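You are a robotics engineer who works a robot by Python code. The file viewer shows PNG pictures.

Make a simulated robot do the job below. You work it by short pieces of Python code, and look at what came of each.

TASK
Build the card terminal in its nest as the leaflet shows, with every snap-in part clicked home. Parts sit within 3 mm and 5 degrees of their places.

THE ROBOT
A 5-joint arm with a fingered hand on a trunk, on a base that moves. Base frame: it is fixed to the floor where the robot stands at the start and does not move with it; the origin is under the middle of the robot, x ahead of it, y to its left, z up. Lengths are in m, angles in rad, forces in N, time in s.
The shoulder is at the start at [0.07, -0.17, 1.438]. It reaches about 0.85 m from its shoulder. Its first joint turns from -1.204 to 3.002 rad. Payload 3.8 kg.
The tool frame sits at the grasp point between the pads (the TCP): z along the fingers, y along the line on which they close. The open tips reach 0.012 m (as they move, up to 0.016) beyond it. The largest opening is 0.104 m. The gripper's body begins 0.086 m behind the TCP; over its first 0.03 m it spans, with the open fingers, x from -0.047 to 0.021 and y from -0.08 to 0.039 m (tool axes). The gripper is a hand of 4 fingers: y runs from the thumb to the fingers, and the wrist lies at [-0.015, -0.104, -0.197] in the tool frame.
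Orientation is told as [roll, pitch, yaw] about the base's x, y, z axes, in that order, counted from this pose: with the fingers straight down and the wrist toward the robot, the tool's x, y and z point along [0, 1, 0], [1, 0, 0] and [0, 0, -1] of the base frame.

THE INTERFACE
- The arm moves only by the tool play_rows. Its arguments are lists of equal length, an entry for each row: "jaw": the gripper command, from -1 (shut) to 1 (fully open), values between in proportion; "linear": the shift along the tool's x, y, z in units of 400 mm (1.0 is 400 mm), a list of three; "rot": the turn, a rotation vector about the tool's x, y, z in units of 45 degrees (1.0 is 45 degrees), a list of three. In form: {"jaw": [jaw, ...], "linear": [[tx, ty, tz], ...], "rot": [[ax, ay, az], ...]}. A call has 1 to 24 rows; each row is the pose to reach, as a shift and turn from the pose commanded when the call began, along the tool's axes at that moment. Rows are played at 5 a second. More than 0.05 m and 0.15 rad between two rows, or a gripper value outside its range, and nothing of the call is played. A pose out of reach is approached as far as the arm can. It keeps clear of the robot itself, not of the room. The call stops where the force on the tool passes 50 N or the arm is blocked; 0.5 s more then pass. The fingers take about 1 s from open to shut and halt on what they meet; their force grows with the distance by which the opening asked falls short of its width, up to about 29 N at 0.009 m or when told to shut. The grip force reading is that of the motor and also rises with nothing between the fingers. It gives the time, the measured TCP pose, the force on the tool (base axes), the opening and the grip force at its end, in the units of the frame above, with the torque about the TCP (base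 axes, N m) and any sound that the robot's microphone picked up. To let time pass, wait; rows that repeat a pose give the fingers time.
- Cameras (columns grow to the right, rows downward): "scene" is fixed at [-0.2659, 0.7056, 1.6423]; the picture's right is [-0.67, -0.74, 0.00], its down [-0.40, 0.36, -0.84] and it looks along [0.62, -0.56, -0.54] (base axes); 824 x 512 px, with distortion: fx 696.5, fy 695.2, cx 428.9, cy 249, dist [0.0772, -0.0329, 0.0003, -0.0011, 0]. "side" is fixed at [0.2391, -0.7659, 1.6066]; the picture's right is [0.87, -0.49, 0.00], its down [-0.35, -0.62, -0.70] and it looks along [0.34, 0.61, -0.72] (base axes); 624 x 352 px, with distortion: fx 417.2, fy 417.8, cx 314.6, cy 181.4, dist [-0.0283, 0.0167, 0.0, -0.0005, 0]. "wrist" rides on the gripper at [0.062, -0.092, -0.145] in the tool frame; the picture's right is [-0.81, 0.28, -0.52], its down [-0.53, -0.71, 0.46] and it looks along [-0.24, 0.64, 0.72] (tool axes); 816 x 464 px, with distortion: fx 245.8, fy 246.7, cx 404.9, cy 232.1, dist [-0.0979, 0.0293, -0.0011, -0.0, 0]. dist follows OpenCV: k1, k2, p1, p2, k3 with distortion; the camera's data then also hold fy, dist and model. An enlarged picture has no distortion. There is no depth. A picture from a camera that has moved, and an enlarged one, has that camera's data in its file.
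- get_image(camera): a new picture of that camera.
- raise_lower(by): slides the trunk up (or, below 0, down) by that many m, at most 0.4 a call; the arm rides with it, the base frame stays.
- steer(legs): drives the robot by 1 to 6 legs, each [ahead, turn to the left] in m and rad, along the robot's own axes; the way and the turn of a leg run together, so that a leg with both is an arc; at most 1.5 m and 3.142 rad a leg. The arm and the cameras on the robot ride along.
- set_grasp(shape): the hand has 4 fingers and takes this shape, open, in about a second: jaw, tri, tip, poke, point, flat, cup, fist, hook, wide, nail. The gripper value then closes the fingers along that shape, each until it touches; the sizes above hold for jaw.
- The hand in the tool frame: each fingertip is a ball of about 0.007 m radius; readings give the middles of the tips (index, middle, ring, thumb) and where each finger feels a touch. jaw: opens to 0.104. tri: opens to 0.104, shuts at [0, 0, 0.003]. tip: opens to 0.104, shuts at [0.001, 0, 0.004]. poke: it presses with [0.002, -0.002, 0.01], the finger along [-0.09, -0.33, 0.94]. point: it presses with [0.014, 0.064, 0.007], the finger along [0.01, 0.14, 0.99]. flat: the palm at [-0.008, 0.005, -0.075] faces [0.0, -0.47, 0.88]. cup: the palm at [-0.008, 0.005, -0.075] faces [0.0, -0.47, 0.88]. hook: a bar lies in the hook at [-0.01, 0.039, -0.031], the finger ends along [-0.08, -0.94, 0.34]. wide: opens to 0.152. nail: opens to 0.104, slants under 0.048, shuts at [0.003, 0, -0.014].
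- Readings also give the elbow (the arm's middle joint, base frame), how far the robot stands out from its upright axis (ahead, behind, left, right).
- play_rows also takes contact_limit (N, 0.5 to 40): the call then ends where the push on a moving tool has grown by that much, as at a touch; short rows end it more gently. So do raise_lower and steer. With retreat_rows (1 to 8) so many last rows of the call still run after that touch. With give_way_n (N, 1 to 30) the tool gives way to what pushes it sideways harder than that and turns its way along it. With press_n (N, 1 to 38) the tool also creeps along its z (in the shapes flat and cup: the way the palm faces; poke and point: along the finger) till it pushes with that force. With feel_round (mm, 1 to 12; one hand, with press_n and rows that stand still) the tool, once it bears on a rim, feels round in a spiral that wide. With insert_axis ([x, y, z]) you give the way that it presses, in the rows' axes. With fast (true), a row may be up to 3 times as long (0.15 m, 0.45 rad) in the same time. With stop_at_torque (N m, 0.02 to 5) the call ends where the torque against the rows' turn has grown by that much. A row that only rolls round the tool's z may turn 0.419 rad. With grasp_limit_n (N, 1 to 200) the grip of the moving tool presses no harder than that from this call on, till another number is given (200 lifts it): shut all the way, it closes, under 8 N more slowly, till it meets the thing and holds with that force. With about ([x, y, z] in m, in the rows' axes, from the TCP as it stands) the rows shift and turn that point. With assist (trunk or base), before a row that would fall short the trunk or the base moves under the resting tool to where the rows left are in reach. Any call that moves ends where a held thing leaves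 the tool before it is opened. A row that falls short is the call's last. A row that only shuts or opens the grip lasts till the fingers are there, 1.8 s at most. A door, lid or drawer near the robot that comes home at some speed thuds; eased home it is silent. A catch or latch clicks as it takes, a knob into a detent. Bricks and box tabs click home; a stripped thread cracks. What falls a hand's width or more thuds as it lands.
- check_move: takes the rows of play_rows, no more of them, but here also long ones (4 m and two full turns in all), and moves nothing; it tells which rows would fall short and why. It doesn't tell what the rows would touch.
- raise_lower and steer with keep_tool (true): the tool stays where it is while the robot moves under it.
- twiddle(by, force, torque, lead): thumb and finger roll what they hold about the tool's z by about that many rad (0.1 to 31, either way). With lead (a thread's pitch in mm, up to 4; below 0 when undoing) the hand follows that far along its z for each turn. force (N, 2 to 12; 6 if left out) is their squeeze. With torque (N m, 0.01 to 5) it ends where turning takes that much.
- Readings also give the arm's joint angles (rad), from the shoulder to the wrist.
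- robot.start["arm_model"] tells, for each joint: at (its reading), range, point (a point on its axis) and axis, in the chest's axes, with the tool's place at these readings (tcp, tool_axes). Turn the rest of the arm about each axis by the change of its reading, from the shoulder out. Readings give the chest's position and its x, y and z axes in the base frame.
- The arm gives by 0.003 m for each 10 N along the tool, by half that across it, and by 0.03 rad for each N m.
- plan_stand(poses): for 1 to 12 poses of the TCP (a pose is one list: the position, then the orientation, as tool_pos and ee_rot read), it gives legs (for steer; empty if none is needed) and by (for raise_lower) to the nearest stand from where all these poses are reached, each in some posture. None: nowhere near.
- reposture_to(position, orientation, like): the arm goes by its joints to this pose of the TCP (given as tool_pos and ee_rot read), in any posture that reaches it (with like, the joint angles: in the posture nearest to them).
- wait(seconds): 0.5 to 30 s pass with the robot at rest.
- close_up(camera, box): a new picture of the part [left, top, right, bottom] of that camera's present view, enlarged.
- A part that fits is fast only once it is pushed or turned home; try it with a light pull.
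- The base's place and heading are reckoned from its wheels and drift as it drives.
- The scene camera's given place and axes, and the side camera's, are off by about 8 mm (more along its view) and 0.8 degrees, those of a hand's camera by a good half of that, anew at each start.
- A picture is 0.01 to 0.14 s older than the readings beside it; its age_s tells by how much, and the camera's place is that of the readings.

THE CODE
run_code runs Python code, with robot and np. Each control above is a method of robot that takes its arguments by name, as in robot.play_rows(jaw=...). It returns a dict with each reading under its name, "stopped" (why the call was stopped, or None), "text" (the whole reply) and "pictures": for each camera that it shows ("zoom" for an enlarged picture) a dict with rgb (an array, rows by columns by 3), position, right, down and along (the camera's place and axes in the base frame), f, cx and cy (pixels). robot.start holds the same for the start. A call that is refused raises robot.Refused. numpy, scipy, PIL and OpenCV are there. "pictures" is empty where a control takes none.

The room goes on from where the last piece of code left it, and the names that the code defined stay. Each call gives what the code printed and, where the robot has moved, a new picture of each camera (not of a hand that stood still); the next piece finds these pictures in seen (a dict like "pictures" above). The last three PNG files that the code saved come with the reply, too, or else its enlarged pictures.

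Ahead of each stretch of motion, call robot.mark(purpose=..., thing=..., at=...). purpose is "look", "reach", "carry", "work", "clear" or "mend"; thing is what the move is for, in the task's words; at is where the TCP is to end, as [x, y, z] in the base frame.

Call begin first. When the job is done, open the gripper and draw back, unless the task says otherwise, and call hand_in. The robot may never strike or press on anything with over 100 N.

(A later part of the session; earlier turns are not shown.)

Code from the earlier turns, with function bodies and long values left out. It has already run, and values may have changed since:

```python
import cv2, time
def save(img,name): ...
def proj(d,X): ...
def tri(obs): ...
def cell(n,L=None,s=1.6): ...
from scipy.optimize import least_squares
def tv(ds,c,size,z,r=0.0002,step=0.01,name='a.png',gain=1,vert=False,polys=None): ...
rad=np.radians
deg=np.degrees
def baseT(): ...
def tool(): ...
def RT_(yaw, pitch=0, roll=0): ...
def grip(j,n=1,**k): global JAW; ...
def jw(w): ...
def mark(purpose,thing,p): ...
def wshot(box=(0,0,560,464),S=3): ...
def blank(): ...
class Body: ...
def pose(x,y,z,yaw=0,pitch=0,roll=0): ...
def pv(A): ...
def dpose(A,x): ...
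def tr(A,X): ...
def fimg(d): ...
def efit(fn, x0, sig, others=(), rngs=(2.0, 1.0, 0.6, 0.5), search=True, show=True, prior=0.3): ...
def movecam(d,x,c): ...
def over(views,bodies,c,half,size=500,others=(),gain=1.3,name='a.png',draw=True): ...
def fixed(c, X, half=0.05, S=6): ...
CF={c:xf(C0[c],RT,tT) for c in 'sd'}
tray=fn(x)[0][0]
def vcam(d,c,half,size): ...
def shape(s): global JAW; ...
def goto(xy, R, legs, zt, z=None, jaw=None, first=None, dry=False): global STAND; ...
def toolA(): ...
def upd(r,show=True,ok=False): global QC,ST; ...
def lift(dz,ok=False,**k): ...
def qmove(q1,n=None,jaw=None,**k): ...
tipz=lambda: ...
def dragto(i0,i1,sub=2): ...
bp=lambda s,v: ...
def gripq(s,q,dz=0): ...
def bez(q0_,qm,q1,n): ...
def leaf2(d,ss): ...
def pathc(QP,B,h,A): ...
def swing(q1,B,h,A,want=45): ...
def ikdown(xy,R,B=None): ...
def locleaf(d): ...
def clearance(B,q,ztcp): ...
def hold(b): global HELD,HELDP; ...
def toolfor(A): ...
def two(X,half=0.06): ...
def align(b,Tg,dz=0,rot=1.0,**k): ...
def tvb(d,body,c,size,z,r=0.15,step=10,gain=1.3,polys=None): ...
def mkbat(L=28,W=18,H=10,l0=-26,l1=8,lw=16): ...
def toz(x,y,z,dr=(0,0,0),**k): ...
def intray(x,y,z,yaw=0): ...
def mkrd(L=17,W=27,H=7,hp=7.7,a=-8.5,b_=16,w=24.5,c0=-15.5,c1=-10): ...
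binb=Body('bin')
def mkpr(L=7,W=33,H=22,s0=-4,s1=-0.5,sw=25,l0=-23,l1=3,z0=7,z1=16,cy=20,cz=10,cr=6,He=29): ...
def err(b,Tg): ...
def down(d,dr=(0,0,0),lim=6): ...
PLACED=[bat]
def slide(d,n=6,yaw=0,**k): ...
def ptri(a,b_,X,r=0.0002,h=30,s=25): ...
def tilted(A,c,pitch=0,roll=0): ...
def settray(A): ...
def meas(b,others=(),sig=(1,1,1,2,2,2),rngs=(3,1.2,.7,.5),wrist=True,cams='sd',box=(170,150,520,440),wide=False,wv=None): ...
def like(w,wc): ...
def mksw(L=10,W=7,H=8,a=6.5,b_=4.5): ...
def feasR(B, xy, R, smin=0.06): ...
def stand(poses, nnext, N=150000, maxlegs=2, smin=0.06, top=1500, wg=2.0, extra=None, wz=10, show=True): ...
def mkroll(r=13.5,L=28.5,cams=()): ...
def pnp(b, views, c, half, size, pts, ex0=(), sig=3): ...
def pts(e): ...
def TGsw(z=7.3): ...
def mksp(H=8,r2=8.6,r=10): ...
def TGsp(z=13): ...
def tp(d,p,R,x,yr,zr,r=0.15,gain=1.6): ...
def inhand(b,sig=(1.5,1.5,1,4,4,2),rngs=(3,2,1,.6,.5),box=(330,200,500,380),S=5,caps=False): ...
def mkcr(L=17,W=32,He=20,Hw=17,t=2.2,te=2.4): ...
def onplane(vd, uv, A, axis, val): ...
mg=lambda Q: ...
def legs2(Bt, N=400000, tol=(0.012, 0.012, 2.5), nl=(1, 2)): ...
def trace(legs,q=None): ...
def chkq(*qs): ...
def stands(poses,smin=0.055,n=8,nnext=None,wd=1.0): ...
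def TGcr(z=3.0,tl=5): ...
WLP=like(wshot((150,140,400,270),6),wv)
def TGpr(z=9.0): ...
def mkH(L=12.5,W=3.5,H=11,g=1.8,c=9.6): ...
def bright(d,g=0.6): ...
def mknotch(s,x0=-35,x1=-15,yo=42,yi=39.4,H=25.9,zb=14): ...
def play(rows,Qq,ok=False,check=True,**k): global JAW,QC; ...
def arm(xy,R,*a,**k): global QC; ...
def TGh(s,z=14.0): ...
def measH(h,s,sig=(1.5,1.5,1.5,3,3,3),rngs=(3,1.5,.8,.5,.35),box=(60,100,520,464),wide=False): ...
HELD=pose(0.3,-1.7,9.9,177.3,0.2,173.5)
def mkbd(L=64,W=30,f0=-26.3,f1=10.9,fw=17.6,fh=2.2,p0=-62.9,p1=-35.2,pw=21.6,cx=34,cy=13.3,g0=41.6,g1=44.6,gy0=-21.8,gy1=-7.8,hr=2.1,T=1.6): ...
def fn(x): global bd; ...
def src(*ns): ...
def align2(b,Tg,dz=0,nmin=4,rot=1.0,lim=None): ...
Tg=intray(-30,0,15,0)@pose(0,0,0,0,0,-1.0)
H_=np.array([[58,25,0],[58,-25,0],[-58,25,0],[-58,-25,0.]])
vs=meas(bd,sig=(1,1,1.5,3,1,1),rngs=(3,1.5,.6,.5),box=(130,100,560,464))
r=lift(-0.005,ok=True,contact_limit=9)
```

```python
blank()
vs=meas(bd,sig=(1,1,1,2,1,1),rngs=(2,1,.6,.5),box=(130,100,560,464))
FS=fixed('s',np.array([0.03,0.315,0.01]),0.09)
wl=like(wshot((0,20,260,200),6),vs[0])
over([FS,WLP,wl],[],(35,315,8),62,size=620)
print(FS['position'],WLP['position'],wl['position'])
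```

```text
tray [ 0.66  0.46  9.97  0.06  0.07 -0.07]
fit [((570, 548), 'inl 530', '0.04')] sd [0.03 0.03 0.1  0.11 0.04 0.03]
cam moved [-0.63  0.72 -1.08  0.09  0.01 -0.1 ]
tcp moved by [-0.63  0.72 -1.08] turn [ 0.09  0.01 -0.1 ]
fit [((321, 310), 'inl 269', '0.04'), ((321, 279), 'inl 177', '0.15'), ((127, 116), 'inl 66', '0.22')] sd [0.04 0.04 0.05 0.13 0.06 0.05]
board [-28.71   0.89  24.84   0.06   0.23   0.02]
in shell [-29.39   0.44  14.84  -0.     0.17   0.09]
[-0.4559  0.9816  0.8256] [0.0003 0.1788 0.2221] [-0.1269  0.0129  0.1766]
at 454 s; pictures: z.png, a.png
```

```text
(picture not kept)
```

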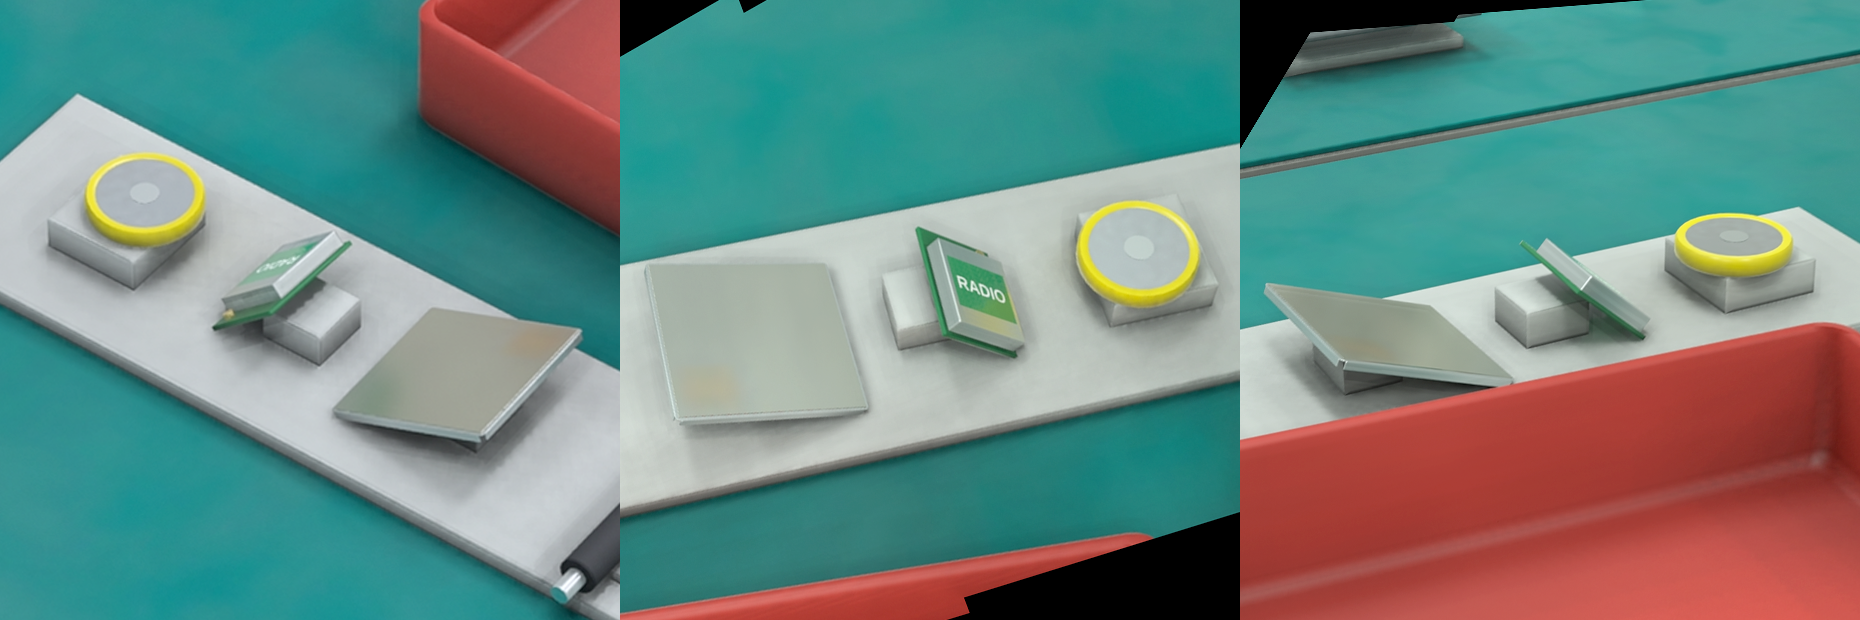

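```python
blank()
LV=[FS,WLP,wl]
over(LV,[],(42,316,10),22,size=620,name='a.png')
over(LV,[],(2,316,10),32,size=620,name='b.png')
s0=robot.start['pictures']['scene']['rgb']
c8=cell(8,s=3.2)
save(np.hstack([cv2.resize(s0[355:440,305:435],None,fx=4,fy=4,interpolation=cv2.INTER_CUBIC),c8[20:360,300:1728]]),'c.png')
```

```text
at 454 s; pictures: a.png, b.png, c.png
```

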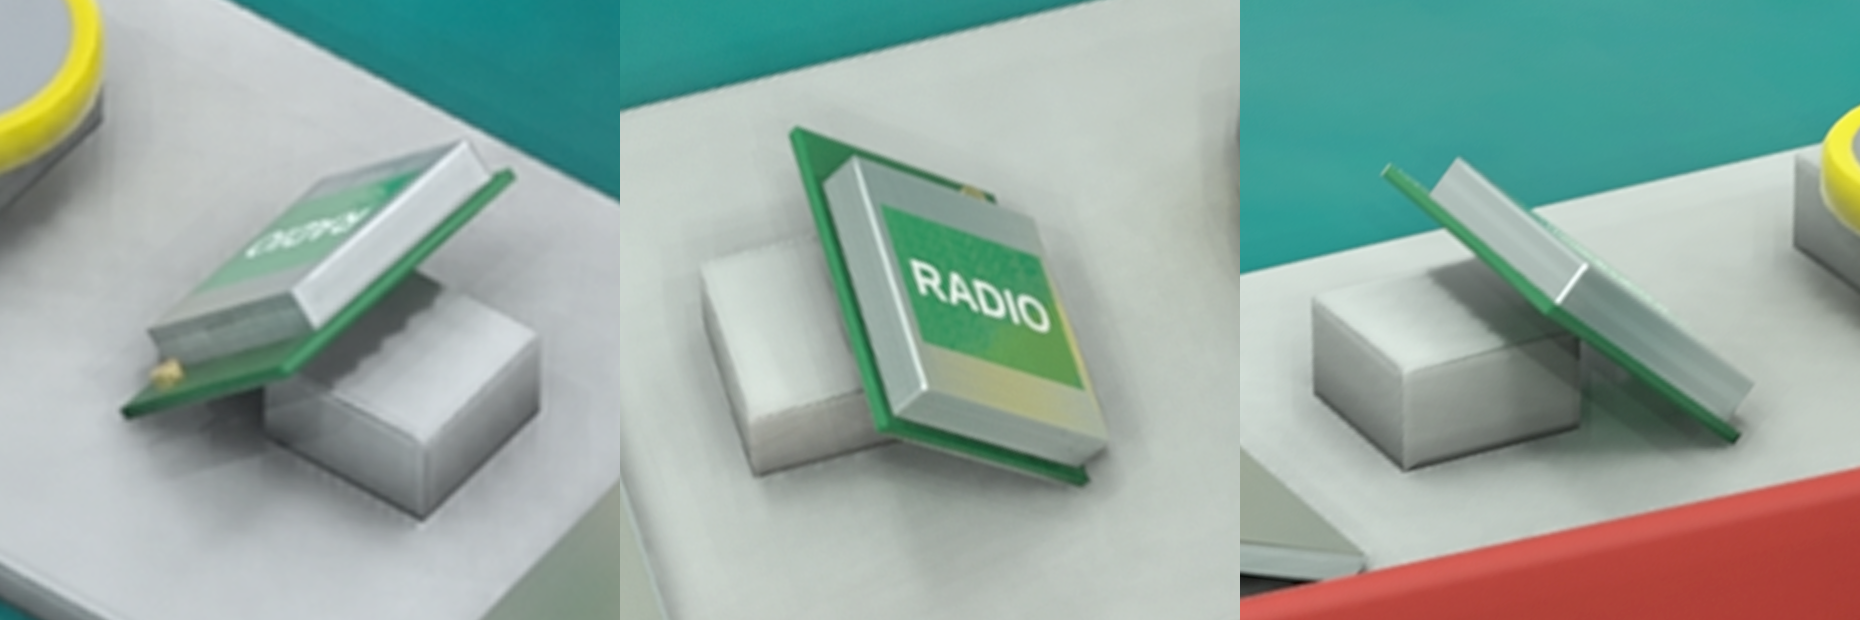

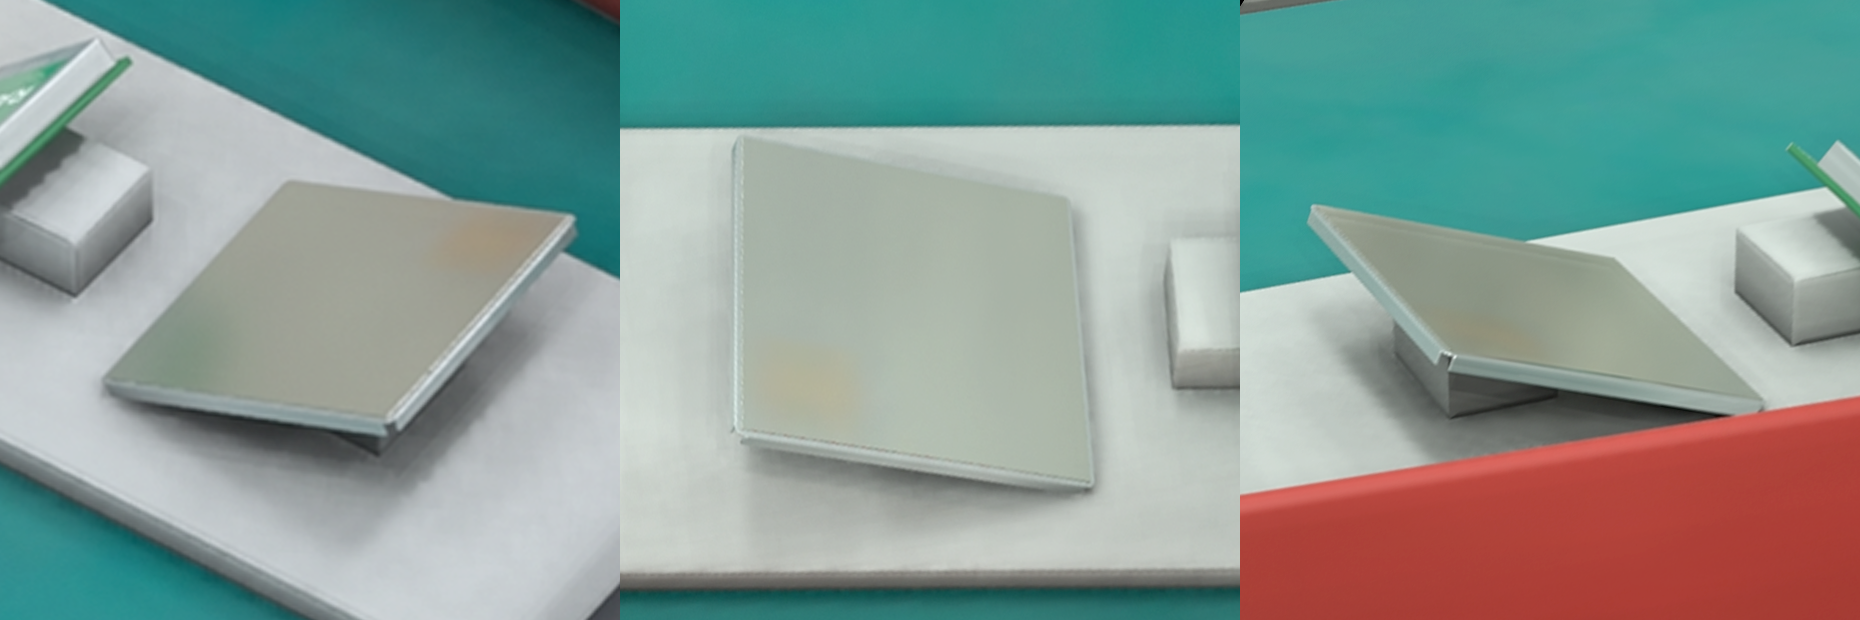

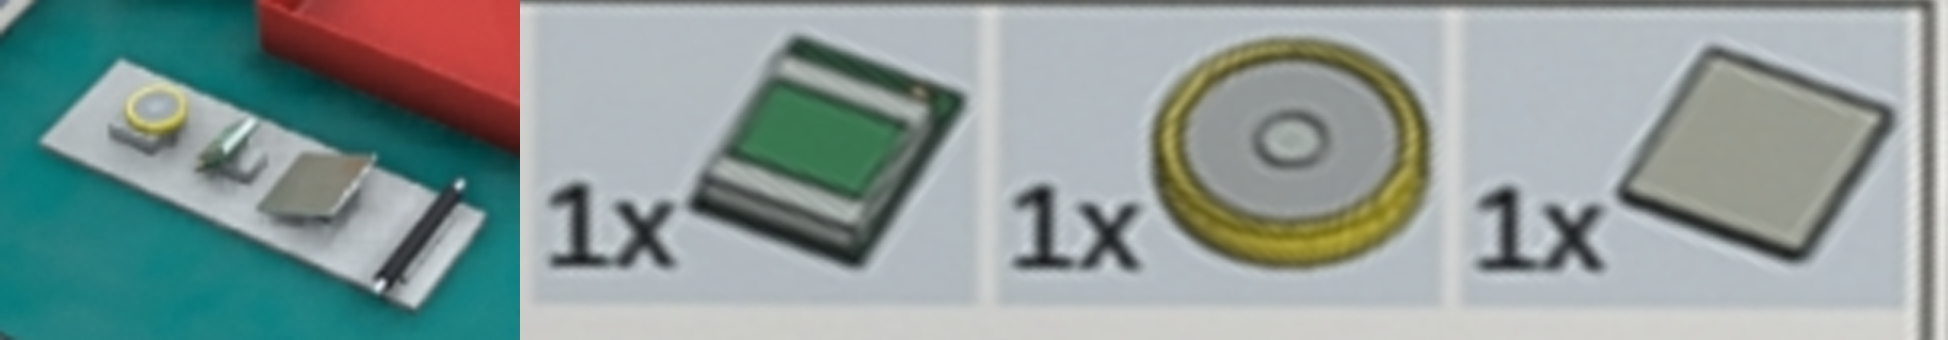

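```python
blank()
md=Body('module');md.pose=pose(44,316,10,90,0,35)
def pts(e):
    a,b,t,c0,c1,cb,h=e
    P=lambda sx,sy:(sx*a,sy*b,t);C=lambda sx,sy,z:((c1 if sx>0 else c0),sy*cb,z)
    return [(0,P(1,-1),(121,408)),(0,P(1,1),(293,364)),(0,P(-1,1),(511,168)),(0,C(1,1,h),(296,291)),(0,C(-1,1,h),(464,142)),(0,C(1,-1,h),(147,327)),(0,C(-1,-1,h),(315,183)),(0,C(1,1,t),(314,329)),(0,C(-1,1,t),(486,175)),
    (1,P(1,1),(177,126)),(1,P(-1,1),(266,424)),(1,P(-1,-1),(469,477)),(1,C(1,1,h),(236,155)),(1,C(-1,1,h),(304,389)),(1,C(-1,-1,h),(487,440)),(1,C(1,-1,h),(412,216)),(1,C(1,1,t),(203,180)),(1,C(-1,1,t),(275,416)),
    (2,P(1,1),(148,164)),(2,P(-1,-1),(500,435)),(2,C(1,1,h),(219,157)),(2,C(-1,1,h),(347,265)),(2,C(-1,-1,h),(515,385)),(2,C(1,1,t),(190,195))]
def pnp2(b,views,c,half,size,pts,ex0,sg):
    # as pnp, with a free picture shift for each view but the first
    vc=[vcam(d,c,half,size) for d in views];A=b.pose.copy();n=len(ex0)
    def f(x):
        P_=dpose(A,x[:6]);sh=np.r_[0,0,x[6+n:]].reshape(-1,2)
        return np.r_[np.concatenate([(proj(vc[i],tr(P_,np.array([X],float))/1e3)[0]-uv)*2*half/size+sh[i] for i,X,uv in pts(x[6:6+n])]),(x[6:6+n]-ex0)/np.array(sg)*0.1,x[6+n:]*0.3]
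    r=least_squares(f,np.r_[np.zeros(6),ex0,np.zeros(2*len(views)-2)],loss='soft_l1',f_scale=0.2);b.pose=dpose(A,r.x[:6]);m=len(pts(ex0))
    print('pnp',pv(b.pose),r.x[6:].round(2),'res',np.linalg.norm(r.fun[:2*m].reshape(-1,2),axis=1).round(2));return r.x[6:6+n]
em=pnp2(md,LV,(42,316,10),22,620,pts,[13,10,1,-12,9,8.5,4.2],[3,3,.01,3,3,3,3])
shd=Body('shield');shd.pose=pose(3,316,9,90,0,17)
def pts(e):
    a,b,h=e;P=lambda sx,sy,z:(sx*a,sy*b,z)
    return [(0,P(1,-1,h),(102,378)),(0,P(1,1,h),(391,420)),(0,P(-1,1,h),(576,215)),(0,P(-1,-1,h),(285,178)),(0,P(1,1,0),(391,440)),
     (1,P(1,1,h),(119,135)),(1,P(1,-1,h),(451,198)),(1,P(-1,-1,h),(475,484)),(1,P(-1,1,h),(118,429)),
     (2,P(1,1,h),(73,203)),(2,P(1,-1,h),(378,258)),(2,P(-1,-1,h),(525,402)),(2,P(-1,1,h),(208,354)),(2,P(-1,1,0),(203,371))]
es=pnp2(shd,LV,(2,316,10),32,620,pts,[19,18,2.2],[3,3,3])
```

```text
pnp [ 41.67 315.08  10.48  88.13  -0.64  42.51] [ 12.68  10.08   1.   -11.68   8.02   8.94   4.33   0.32  -0.5    0.21  -0.06] res [0.06 0.62 0.19 0.31 0.19 0.29 0.3  0.19 0.4  0.16 0.03 0.17 0.19 0.21 0.14 0.08 0.23 0.11 0.2  0.05 0.07 0.05 0.2  0.01]
pnp [ -1.11 314.5   10.    91.62  -0.54  20.8 ] [17.66 18.76  2.13  0.76 -0.51  0.35 -0.07] res [0.11 0.25 0.28 0.25 0.5  0.06 0.12 0.04 0.27 0.28 0.11 0.33 0.26 0.25]
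at 454 s; pictures: z.png
```

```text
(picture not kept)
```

```python
blank()
def mkmd(e):
    a,b,t,c0,c1,cb,h=e;m=Body('module');m.box(-a,a,-b,b,0,t,vert=False);m.box(c0,c1,-cb,cb,t,h,bottom=False);return m
def mksh(e):
    a,b,h=e;m=Body('shield');m.box(-a,a,-b,b,0,h,c=1.5,vert=False);return m
Am,As=md.pose.copy(),shd.pose.copy()
def shiftcam(d,x):
    return movecam(d,np.r_[x,0,0,0],np.zeros(3))
for d in LV: fimg(d)
def fn(x):
    m=mkmd(np.r_[x[12:14],1.0,x[14:18]]);m.pose=dpose(Am,x[:6]);s=mksh(x[18:21]);s.pose=dpose(As,x[6:12])
    global md,shd,LV2
    md,shd=m,s;LV2=[LV[0],shiftcam(LV[1],x[21:24]),shiftcam(LV[2],x[24:27])];return [m,s],LV2
x0=np.r_[np.zeros(12),12.9,10,-11.7,8,9,4.3,17.7,18.8,2.1,-0.5,0.3,-0.4,-0.2,0,0]
sg=np.r_[[.5,.5,.5,1.5,1.5,1.5]*2,[.4]*9,[.6]*6]
x=efit(fn,x0,sg,rngs=(.9,.8,.6,.5,.5),search=False);print(x[12:].round(2));print(pv(md.pose),pv(shd.pose))
over(LV2,[md,shd],(22,316,10),48,size=620)
```

```text
fit [((253, 237), 'inl 214', '0.06'), ((262, 249), 'inl 230', '0.04'), ((259, 259), 'inl 244', '0.03')] sd [0.23 0.3  0.35 0.39 0.27 0.32 0.2  0.28 0.34 0.15 0.17 0.18 0.11 0.16 0.17 0.16 0.12 0.06 0.06 0.08 0.07 0.2  0.45 0.54 0.31 0.65 0.42]
[ 13.06  10.   -11.66   8.24   8.88   4.38  17.81  18.99   2.01  -0.49  -0.02  -0.34  -0.25  -0.18   0.06]
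[ 41.62 314.9   10.63  87.77   0.06  42.48] [ -1.08 314.59  10.21  91.66  -0.76  21.29]
at 454 s; pictures: z.png, a.png
```

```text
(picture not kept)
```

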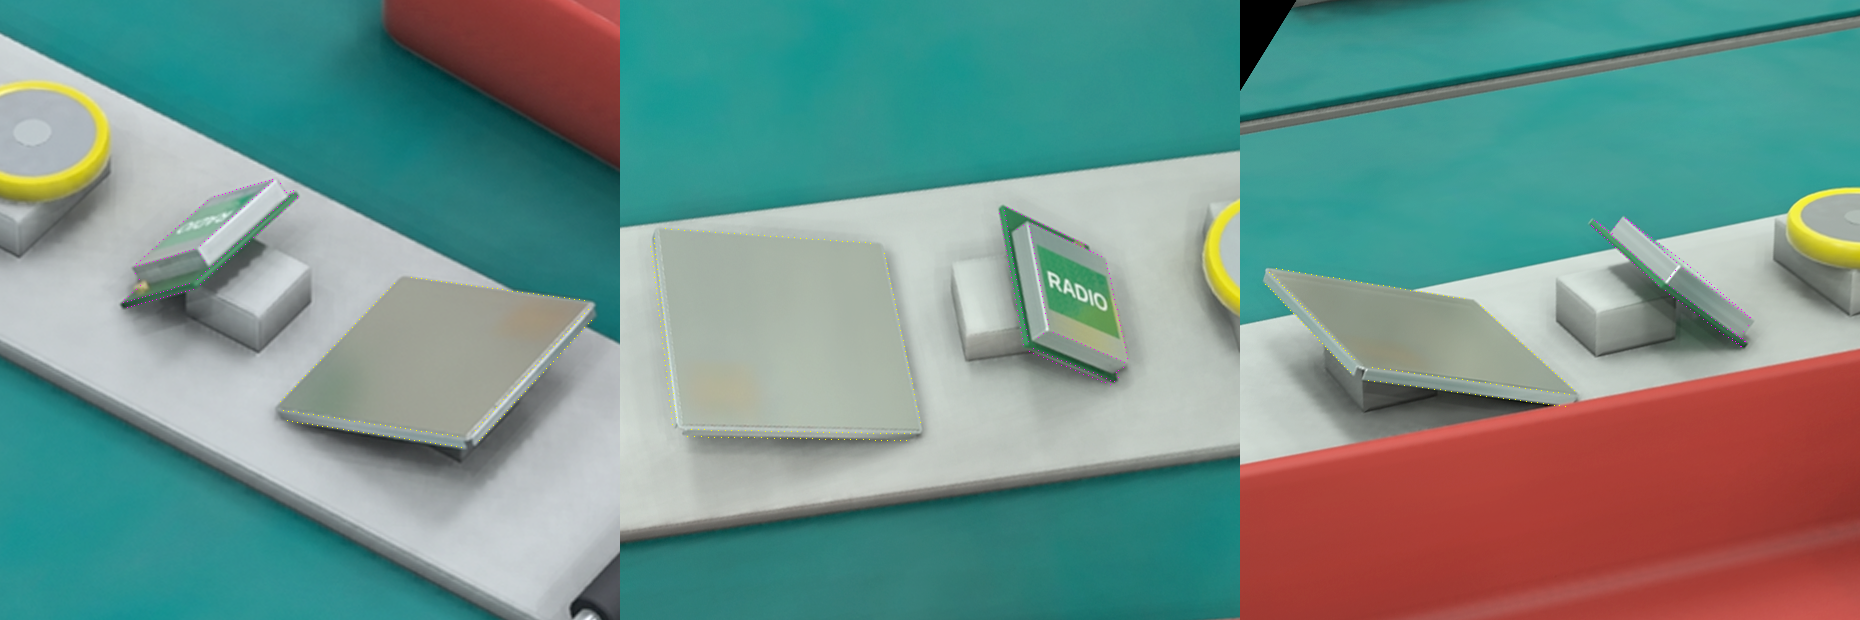

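```python
blank()
EM=np.r_[13,10,1,-11.7,8.2,8.9,4.4];ES=np.r_[17.85,19,2.0]
over(LV2,[],(78,316,10),24,size=620,name='a.png')
vc=[vcam(d,(22,316,10),48,620) for d in LV2];I4=np.eye(4)
print('module block top',[onplane(vc[1],uv,I4,2,10) for uv in[(952-620,262),(968-620,333)]],[onplane(vc[0],uv,I4,2,10) for uv in[(258,317),(310,268),(187,281)]])
print('bottom',[onplane(vc[0],uv,I4,2,4) for uv in[(258,351),(310,303)]],[onplane(vc[2],uv,I4,2,4) for uv in[(1598-1240,354),(1675-1240,336),(1364-1240,409),(1435-1240,400),(1326-1240,372)]])
```

```text
module block top [array([ 26.9, 324.4,  10. ]), array([ 27.1, 310.9,  10. ])] [array([ 27.6, 321.9,  10. ]), array([ 27.4, 308.5,  10. ]), array([ 41.3, 322. ,  10. ])]
bottom [array([ 26.8, 323.1,   4. ]), array([ 26.4, 309.8,   4. ])] [array([ 27.2, 309.8,   4. ]), array([ 40.9, 310. ,   4. ]), array([-12. , 309.3,   4. ]), array([ -1.4, 307.2,   4. ]), array([-12.7, 322.8,   4. ])]
at 454 s; pictures: z.png, a.png
```

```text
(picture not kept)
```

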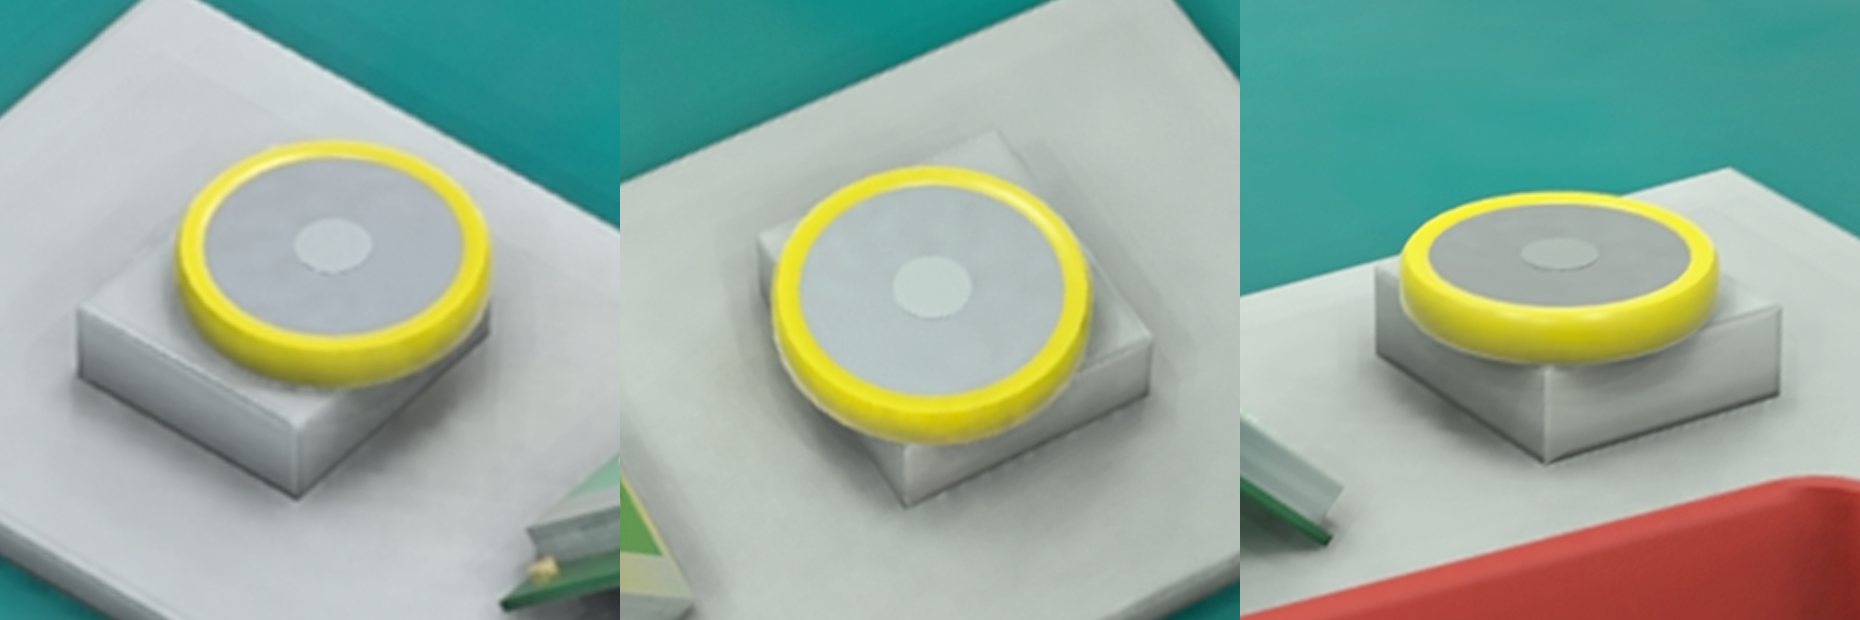

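```python
blank()
vc=[vcam(d,(78,316,10),24,620) for d in LV2]
def tri3(obs):
    Y,e=tri([(vc[i],np.array(uv,float)) for i,uv in obs]);return (Y*1e3).round(2),np.round(np.array(e)*1e3,2)
print('centre',tri3([(0,(333,246)),(1,(312,287)),(2,(320,254))]))
print('block near-right bottom',tri3([(1,(286,507)),(2,(306,462))]),'far-right bottom',tri3([(1,(530,393)),(2,(540,393))]),'top',tri3([(1,(530,340)),(2,(541,308))]))
print('near-left bottom',tri3([(0,(298,498)),(2,(137,354))]),'top',tri3([(0,(298,424)),(1,(137,238)),(2,(136,268))]),'far-left top',tri3([(0,(77,310)),(1,(378,131))]))
def mkcn(e):
    r0,r1,r2,h=e;m=Body('coin');m.circ(0,0,r0,h,16);m.circ(0,0,r1,h,36);m.circ(0,0,r2,h-0.7,36);m.circ(0,0,r2,0.7,36);m.occ(-8.5,8.5,-8.5,8.5,0,h);m.occ(-11,11,-4.5,4.5,0,h);m.occ(-4.5,4.5,-11,11,0,h);return m
def fn(x):
    global cn
    cn=mkcn(x[3:]);cn.pose=pose(x[0],x[1],x[2]);return [cn],LV2
c0=tri3([(0,(333,246)),(1,(312,287)),(2,(320,254))])[0]
x=efit(fn,np.r_[c0-[0,0,5],3,10.2,12.3,5],[.5,.5,.5,.3,.3,.3,.5],rngs=(.9,.7,.5,.5),search=False);print(x.round(2));EC=x[3:]
over(LV2,[cn],(78,316,10),24,size=620,name='a.png')
```

```text
centre (array([ 77.3 , 313.98,  15.7 ]), array([0.05, 0.24, 0.22]))
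block near-right bottom (array([ 69.51, 304.37,   3.99]), array([0.21, 0.21])) far-right bottom (array([ 91.32, 304.22,   3.98]), array([0.2, 0.2])) top (array([ 90.96, 304.09,  11.37]), array([0.35, 0.35]))
near-left bottom (array([ 69.62, 327.92,   3.85]), array([0.02, 0.02])) top (array([ 69.47, 327.78,  11.48]), array([0.3 , 0.29, 0.14])) far-left top (array([ 91.26, 328.18,  11.09]), array([0.06, 0.06]))
fit [((110, 89), 'inl 78', '0.06'), ((111, 93), 'inl 67', '0.15'), ((109, 78), 'inl 70', '0.12')] sd [0.06 0.06 0.16 0.11 0.06 0.07 0.17]
[ 77.27 314.    10.69   2.85  10.13  12.29   5.06]
at 454 s; pictures: z.png, a.png
```

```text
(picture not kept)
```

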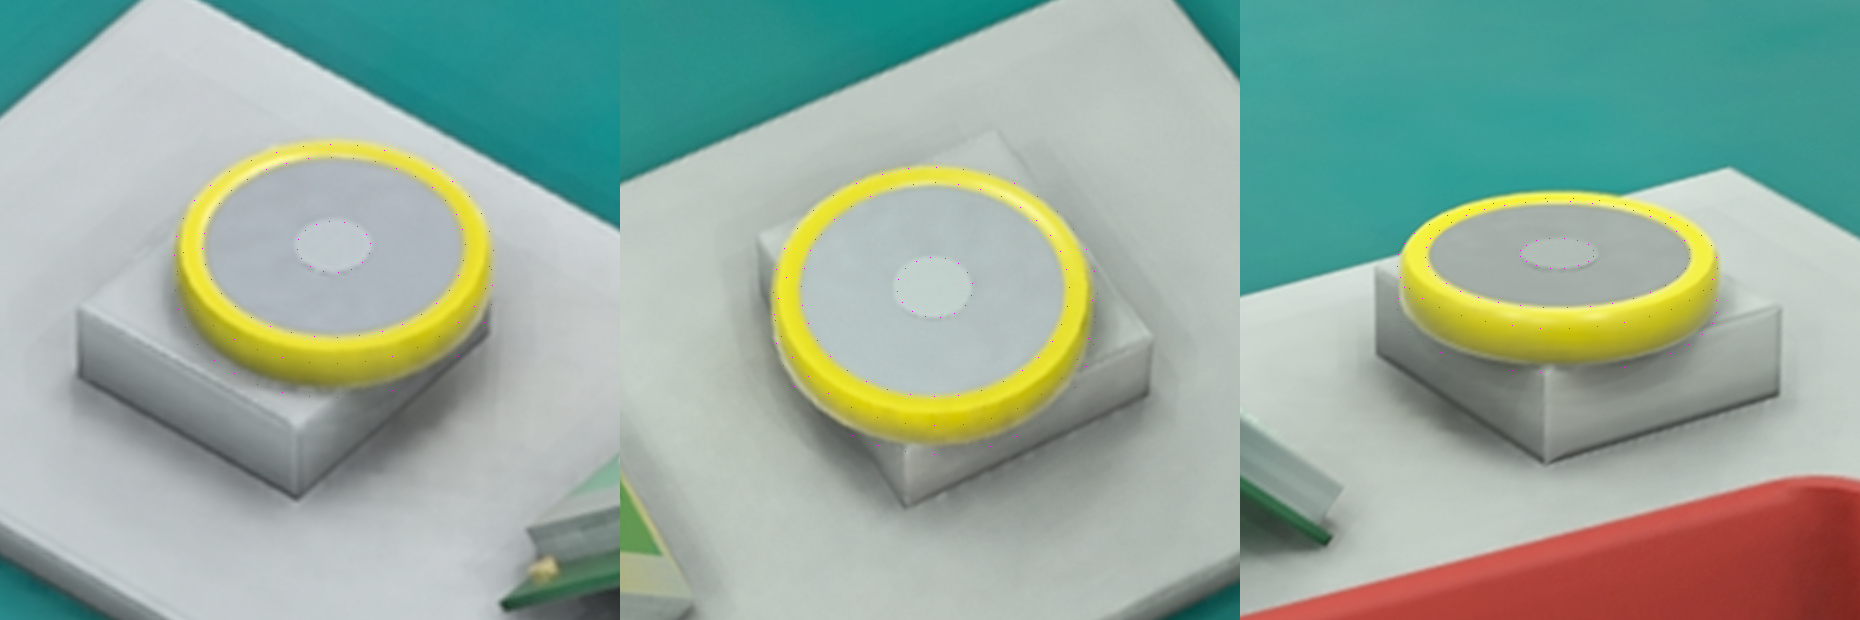

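```python
blank()
EC=np.r_[2.9,10.15,12.3,4.3];cn=mkcn(EC);cn.pose=pose(77.3,314,11.45)
print(baseT()[:2],deg(baseT()[2]))
for ph in(0,15,25):
    print('--- pick',ph);stands([((0.042,0.315),RT_(88,ph))],n=4)
for ph in(0,-15,-25,-42):
    print('--- place',ph);stands([((0.004,-0.015),RT_(0,ph))],n=4)
for a,b in((22,-20),(10,-32)):
    print('--- both',a,b);stands([((0.042,0.315),RT_(88,a)),((0.004,-0.015),RT_(0,b))],n=4,smin=0.04)
```

```text
[-0.5483  0.2429] 11.72685007555613
--- pick 0
7639 stands
[-0.5   0.28 36.  ] cost -2.6 s 0.104 [-0.27]
[-0.48  0.28 36.  ] cost -2.6 s 0.108 [-0.29]
[-0.54  0.24 40.  ] cost -2.6 s 0.093 [-0.24]
[-0.54  0.24 44.  ] cost -2.6 s 0.112 [-0.3]
--- pick 15
5391 stands
[-0.54  0.24 44.  ] cost -2.6 s 0.088 [-0.24]
[-0.52  0.24 44.  ] cost -2.5 s 0.099 [-0.27]
[-0.52  0.26 44.  ] cost -2.5 s 0.108 [-0.29]
[-0.46  0.28 36.  ] cost -2.5 s 0.091 [-0.25]
--- pick 25
4251 stands
[-0.52  0.26 44.  ] cost -2.5 s 0.086 [-0.23]
[-0.5   0.28 44.  ] cost -2.5 s 0.109 [-0.29]
[-0.48  0.28 44.  ] cost -2.4 s 0.116 [-0.31]
[-0.48  0.28 40.  ] cost -2.4 s 0.094 [-0.25]
--- place 0
2567 stands
[-0.54  0.24 12.  ] cost -4.6 s 0.076 [-0.37]
[-0.56  0.24 12.  ] cost -3.1 s 0.079 [-0.37]
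[-0.54  0.24  8.  ] cost -3.1 s 0.08 [-0.35]
[-0.5   0.26  4.  ] cost -2.9 s 0.083 [-0.34]
--- place -15
936 stands
[-0.42  0.38 -8.  ] cost 4.4 s 0.066 [-0.36]
[-0.42  0.36  0.  ] cost 4.5 s 0.055 [-0.38]
[-0.42  0.38 -4.  ] cost 4.5 s 0.063 [-0.37]
[-0.42  0.38  0.  ] cost 4.7 s 0.059 [-0.38]
--- place -25
392 stands
[ -0.42   0.56 -12.  ] cost 6.4 s 0.084 [-0.34]
[ -0.4    0.56 -12.  ] cost 6.5 s 0.083 [-0.34]
[-0.42  0.58 -8.  ] cost 6.5 s 0.084 [-0.35]
[ -0.44   0.56 -12.  ] cost 6.5 s 0.085 [-0.33]
--- place -42
36 stands
[ -0.34   0.68 -16.  ] cost 8.0 s 0.073 [-0.3]
[ -0.36   0.68 -12.  ] cost 8.2 s 0.068 [-0.31]
[ -0.36   0.66 -16.  ] cost 8.3 s 0.07 [-0.3]
[ -0.34   0.7  -12.  ] cost 8.3 s 0.068 [-0.32]
--- both 22 -20
152 stands
[-0.42  0.64  8.  ] cost 6.6 s 0.085 [-0.25 -0.42]
[-0.38  0.64  4.  ] cost 6.6 s 0.085 [-0.28 -0.43]
[-0.44  0.66 12.  ] cost 6.6 s 0.087 [-0.27 -0.41]
[-0.44  0.64 12.  ] cost 6.6 s 0.083 [-0.27 -0.43]
--- both 10 -32
109 stands
[-0.36  0.72 -4.  ] cost 7.4 s 0.082 [-0.28 -0.36]
[-0.36  0.7  -4.  ] cost 7.4 s 0.078 [-0.27 -0.37]
[-0.34  0.72 -4.  ] cost 7.5 s 0.079 [-0.32 -0.37]
[-0.36  0.68 -4.  ] cost 7.5 s 0.073 [-0.27 -0.38]
at 454 s; pictures: z.png
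```

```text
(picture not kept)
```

```python
blank()
P_md=((0.042,0.315),RT_(88,22));P_md2=((0.004,-0.015),RT_(0,-20))
P_cn=((0.077,0.315),RT_(90));P_cn2=((0.004,0.013),RT_(0))
P_sh=((-0.001,0.315),RT_(91.6,21));P_sh2=((-0.037,0),RT_(90))
for nm,ps in(('all',[P_md,P_md2,P_cn,P_cn2,P_sh,P_sh2]),('md+cn',[P_md,P_md2,P_cn,P_cn2]),('sh',[P_sh,P_sh2]),('sh2',[P_sh2]),('cn',[P_cn,P_cn2]),('cn0',[((0.077,0.315),RT_(0)),P_cn2]),('cn30',[((0.077,0.315),RT_(90)),((0.004,0.013),RT_(25))])):
    print('---',nm);stands(ps,n=5,smin=0.04)
print(CF['s']['position'],CF['d']['position'])
```

```text
--- all
none
--- md+cn
152 stands
[-0.42  0.64  8.  ] cost 6.6 s 0.085 [-0.25 -0.42 -0.29 -0.4 ]
[-0.38  0.64  4.  ] cost 6.6 s 0.085 [-0.28 -0.43 -0.3  -0.41]
[-0.44  0.66 12.  ] cost 6.6 s 0.087 [-0.27 -0.41 -0.31 -0.38]
[-0.44  0.64 12.  ] cost 6.6 s 0.083 [-0.27 -0.43 -0.31 -0.4 ]
[-0.42  0.62  8.  ] cost 6.6 s 0.08 [-0.24 -0.43 -0.28 -0.42]
--- sh
774 stands
[-0.66  0.14 68.  ] cost -1.2 s 0.082 [-0.27 -0.49]
[-0.66  0.16 64.  ] cost -1.2 s 0.078 [-0.25 -0.47]
[-0.64  0.16 64.  ] cost -0.2 s 0.092 [-0.29 -0.49]
[-0.68  0.14 68.  ] cost -0.1 s 0.063 [-0.23 -0.47]
[-0.64  0.14 64.  ] cost -0.0 s 0.086 [-0.26 -0.49]
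--- sh2
6612 stands
[-0.54  0.24 12.  ] cost -5.1 s 0.102 [-0.29]
[-0.56  0.24 12.  ] cost -3.5 s 0.086 [-0.25]
[-0.52  0.24 12.  ] cost -3.5 s 0.112 [-0.32]
[-0.54  0.24 16.  ] cost -3.4 s 0.115 [-0.34]
[-0.56  0.24 16.  ] cost -3.4 s 0.108 [-0.31]
--- cn
751 stands
[-0.6   0.24 44.  ] cost 1.6 s 0.046 [-0.16 -0.49]
[-0.6   0.26 44.  ] cost 2.0 s 0.047 [-0.21 -0.5 ]
[-0.58  0.28 40.  ] cost 2.6 s 0.048 [-0.19 -0.5 ]
[-0.54  0.28 36.  ] cost 2.8 s 0.042 [ 0.  -0.5]
[-0.6   0.28 44.  ] cost 2.8 s 0.048 [-0.23 -0.51]
--- cn0
489 stands
[-0.4  0.6  0. ] cost 6.2 s 0.085 [-0.32 -0.4 ]
[-0.42  0.58  4.  ] cost 6.4 s 0.079 [-0.34 -0.41]
[-0.44  0.6   4.  ] cost 6.4 s 0.087 [-0.34 -0.39]
[-0.4   0.62  0.  ] cost 6.4 s 0.088 [-0.33 -0.39]
[-0.42  0.6   4.  ] cost 6.4 s 0.083 [-0.34 -0.4 ]
--- cn30
1174 stands
[-0.5   0.28 36.  ] cost -2.0 s 0.075 [-0.23 -0.54]
[-0.58  0.24 44.  ] cost -2.0 s 0.076 [-0.21 -0.52]
[-0.48  0.28 36.  ] cost -1.7 s 0.071 [-0.26 -0.56]
[-0.52  0.26 40.  ] cost -1.6 s 0.07 [-0.25 -0.55]
[-0.6   0.22 48.  ] cost -1.6 s 0.072 [-0.22 -0.53]
[-0.4559  0.9816  0.8256] [-0.4544 -0.5672  0.7878]
at 454 s; pictures: z.png
```

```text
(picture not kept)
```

```python
blank()
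p=tool()[0];mark('clear','main board',p+[0,0,0.07])
grip(jw(0.039),2);hold(None)
lift(0.075)
PLACED.append(bd)
vs=meas(bd,sig=(1,1,1,1,1,1),rngs=(2,1,.6,.5),box=(130,100,560,464))
over(vs,[bd,tray],(-30,0,30),85,size=560)
legs=[[0,rad(44)-baseT()[2]]];trace(legs)
goto(np.array([0.043,0.315]),RT_(88),legs,0.075,dry=True)
```

```text
t=455.3 tcp [-35.9   3.4  19.9] rpy [17.13 -0.29  2.1 ] F [0.6, 0.3, 2.3] w 0.0404 gf 0.0  {'mean force': [-0.29, -0.37, 2.16]}
t=456.8 tcp [-36.4   2.3  91.2] rpy [17.25 -0.29  2.1 ] F [-0.2, 0.1, -0.2] w 0.0397 gf 0.0  
tray [ 0.42  0.38  9.98  0.1   0.07 -0.07]
fit [((572, 505), 'inl 496', '0.03')] sd [0.06 0.14 0.12 0.11 0.05 0.03]
cam moved [ 0.77 -0.49  0.46 -0.    0.02  0.05]
tcp moved by [ 0.77 -0.49  0.46] turn [-0.    0.02  0.05]
fit [((431, 365), 'inl 280', '0.06'), ((408, 400), 'inl 265', '0.12'), ((448, 432), 'inl 275', '0.16')] sd [0.03 0.03 0.04 0.1  0.05 0.05]
board [-29.01   0.81  24.87   0.1    0.24  -0.05]
in shell [-29.45   0.46  14.86   0.     0.17   0.02]
hand track [[-0.01, 0.08], [0.01, 0.15], [0.02, 0.23], [0.01, 0.31]]
clear arm-first 0.148 drive-first 0.128 pre 0.000 z end 0.130 rows 10 q [-0.8   2.11  1.75  0.32  1.52] via [-0.01 -0.01]
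at 457 s; pictures: scene, wrist, side, z.png, a.png
```

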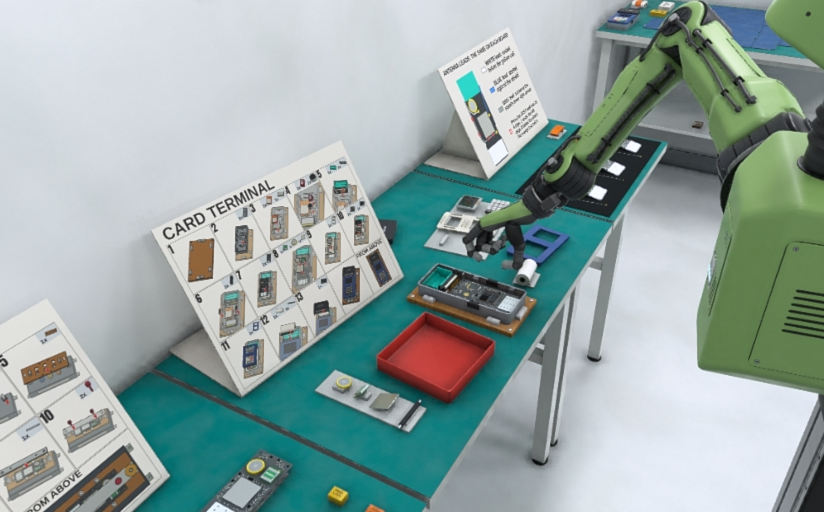

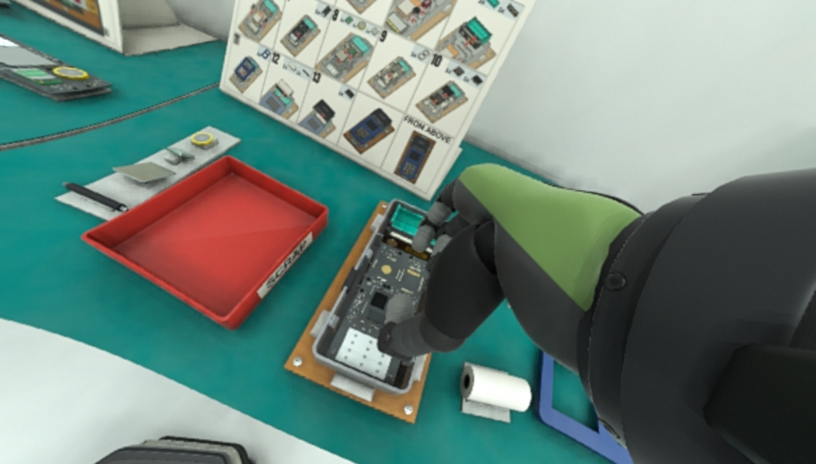

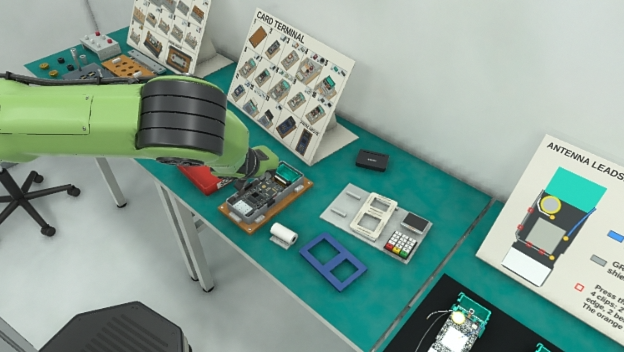

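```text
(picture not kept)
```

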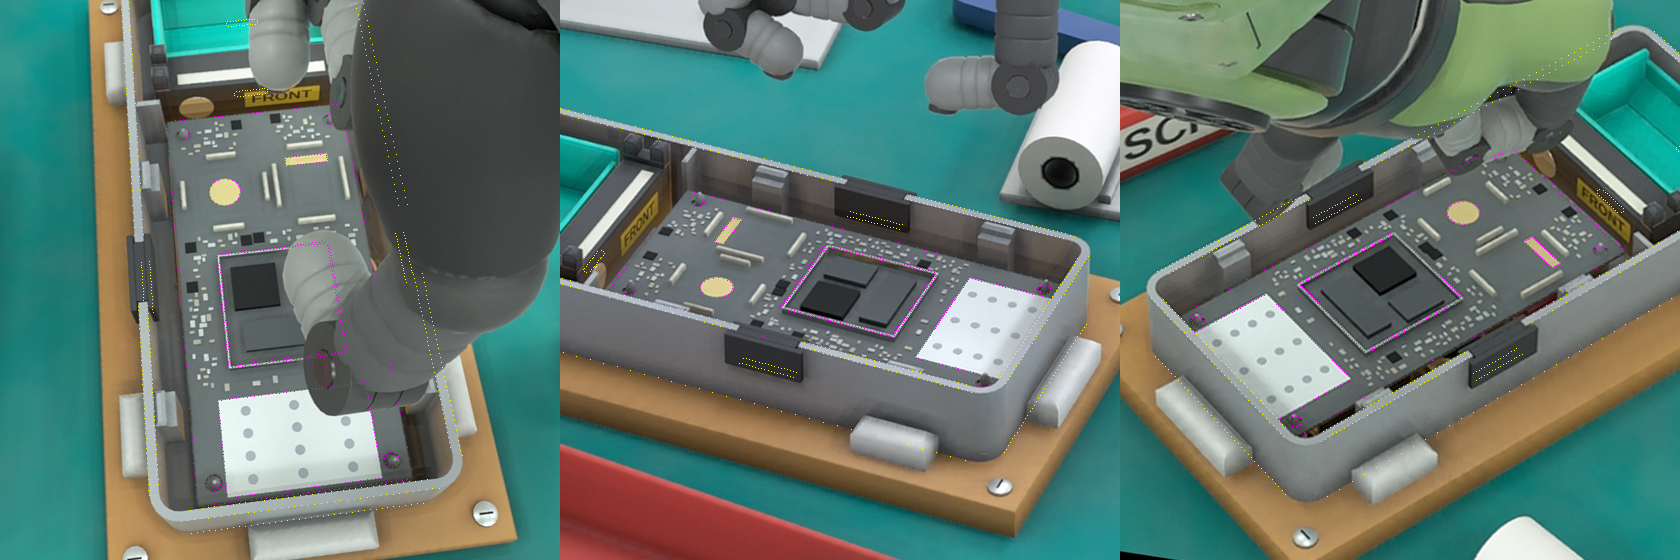

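```python
blank()
FS=fixed('s',np.array([0.015,0.315,0.01]),0.125);fimg(FS)
im=tv([FS,LV2[1]],np.array([0.015,0.315]),np.array([0.22,0.09]),0.004,0.00025,0.01,'a.png')
```

```text
at 457 s; pictures: z.png, a.png
```

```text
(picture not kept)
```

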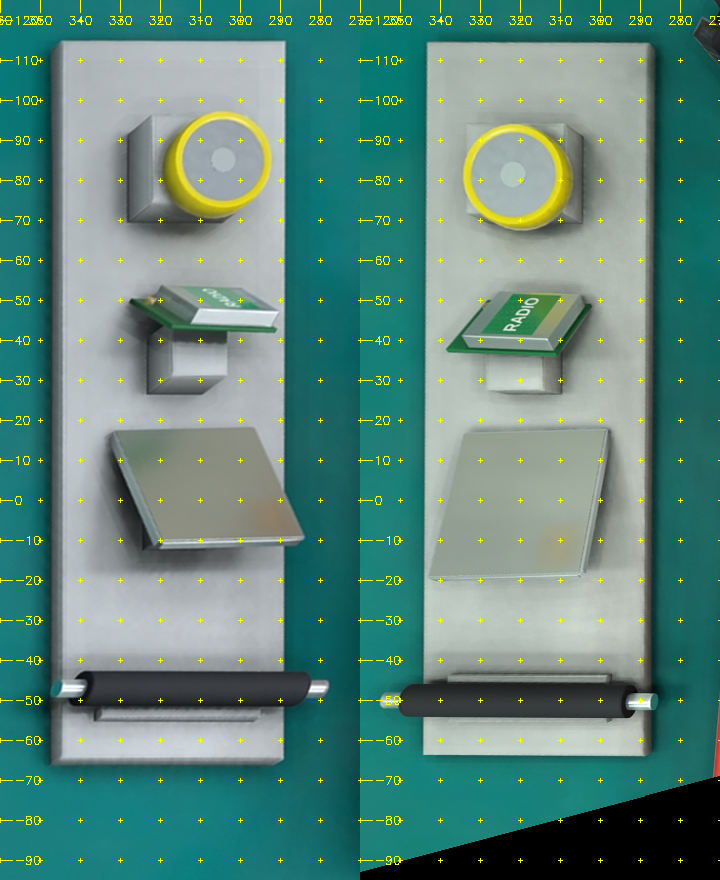

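```python
blank()
LV3=[FS,LV2[1],LV2[2]]
def fn(x):
    global lp
    lp=Body('lplate');lp.box(x[0],x[1],x[2],x[3],0,4,c=2,vert=False);lp.box(x[4],x[5],x[6],x[7],4,x[8],bottom=True);lp.box(x[9],x[10],x[11],x[12],4,x[13]);lp.pose=pose(0,316,0,x[14]);return [lp],LV3
x=efit(fn,[-64,114.6,-27.6,27.6,69.5,91.2,-11.8,12,11.4,27,41,-6.6,6.8,11.3,0],[.5]*14+[.2],others=[md,shd,cn,binb],rngs=(1,.7,.5,.5),search=False);print(x.round(2))
over(LV3,[lp],(25,316,10),85,size=620,others=[md,shd,cn])
shape('tip')
mark('reach','radio module',np.array([0.043,0.315,0.016]))
goto(np.array([0.043,0.3155]),RT_(88),legs,0.075,z=0.055,jaw=jw(0.040),first='arm')
```

```text
fit [((349, 318), 'inl 227', '0.14'), ((307, 281), 'inl 238', '0.06'), ((194, 173), 'inl 132', '0.08')] sd [0.06 0.07 0.05 0.06 0.08 0.15 0.12 0.11 0.11 0.06 0.17 0.12 0.12 0.1  0.04]
[-64.26 114.55 -27.03  28.    69.18  90.9  -11.52  12.79  11.77  26.46  40.61  -6.39   7.32  11.72  -0.25]
t=457.7 tcp [-35.9   2.1  93.6] rpy [17.07 -0.29  2.15] F [0.8, -0.3, 0.4] w 0.0925 gf 0.1  
[[0.0, 0.0578, 0.002], [-0.009, -0.0034, -0.0472], [-0.0255, -0.0078, -0.0564], [0.0009, -0.059, 0.0019]]
clear arm-first 0.149 drive-first 0.129 pre 0.000 z end 0.133 rows 10 q [-0.79  2.11  1.75  0.33  1.52] via [-0.01 -0.01]
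base [-0.5446  0.2418] 44.8 None
t=463.9 tcp [ 44.7 316.5  56.8] rpy [-0.34 -0.29 88.15] F [0.8, 0.7, -0.3] w 0.0395 gf 0.1
at 464 s; pictures: scene, wrist, side, z.png, a.png
```

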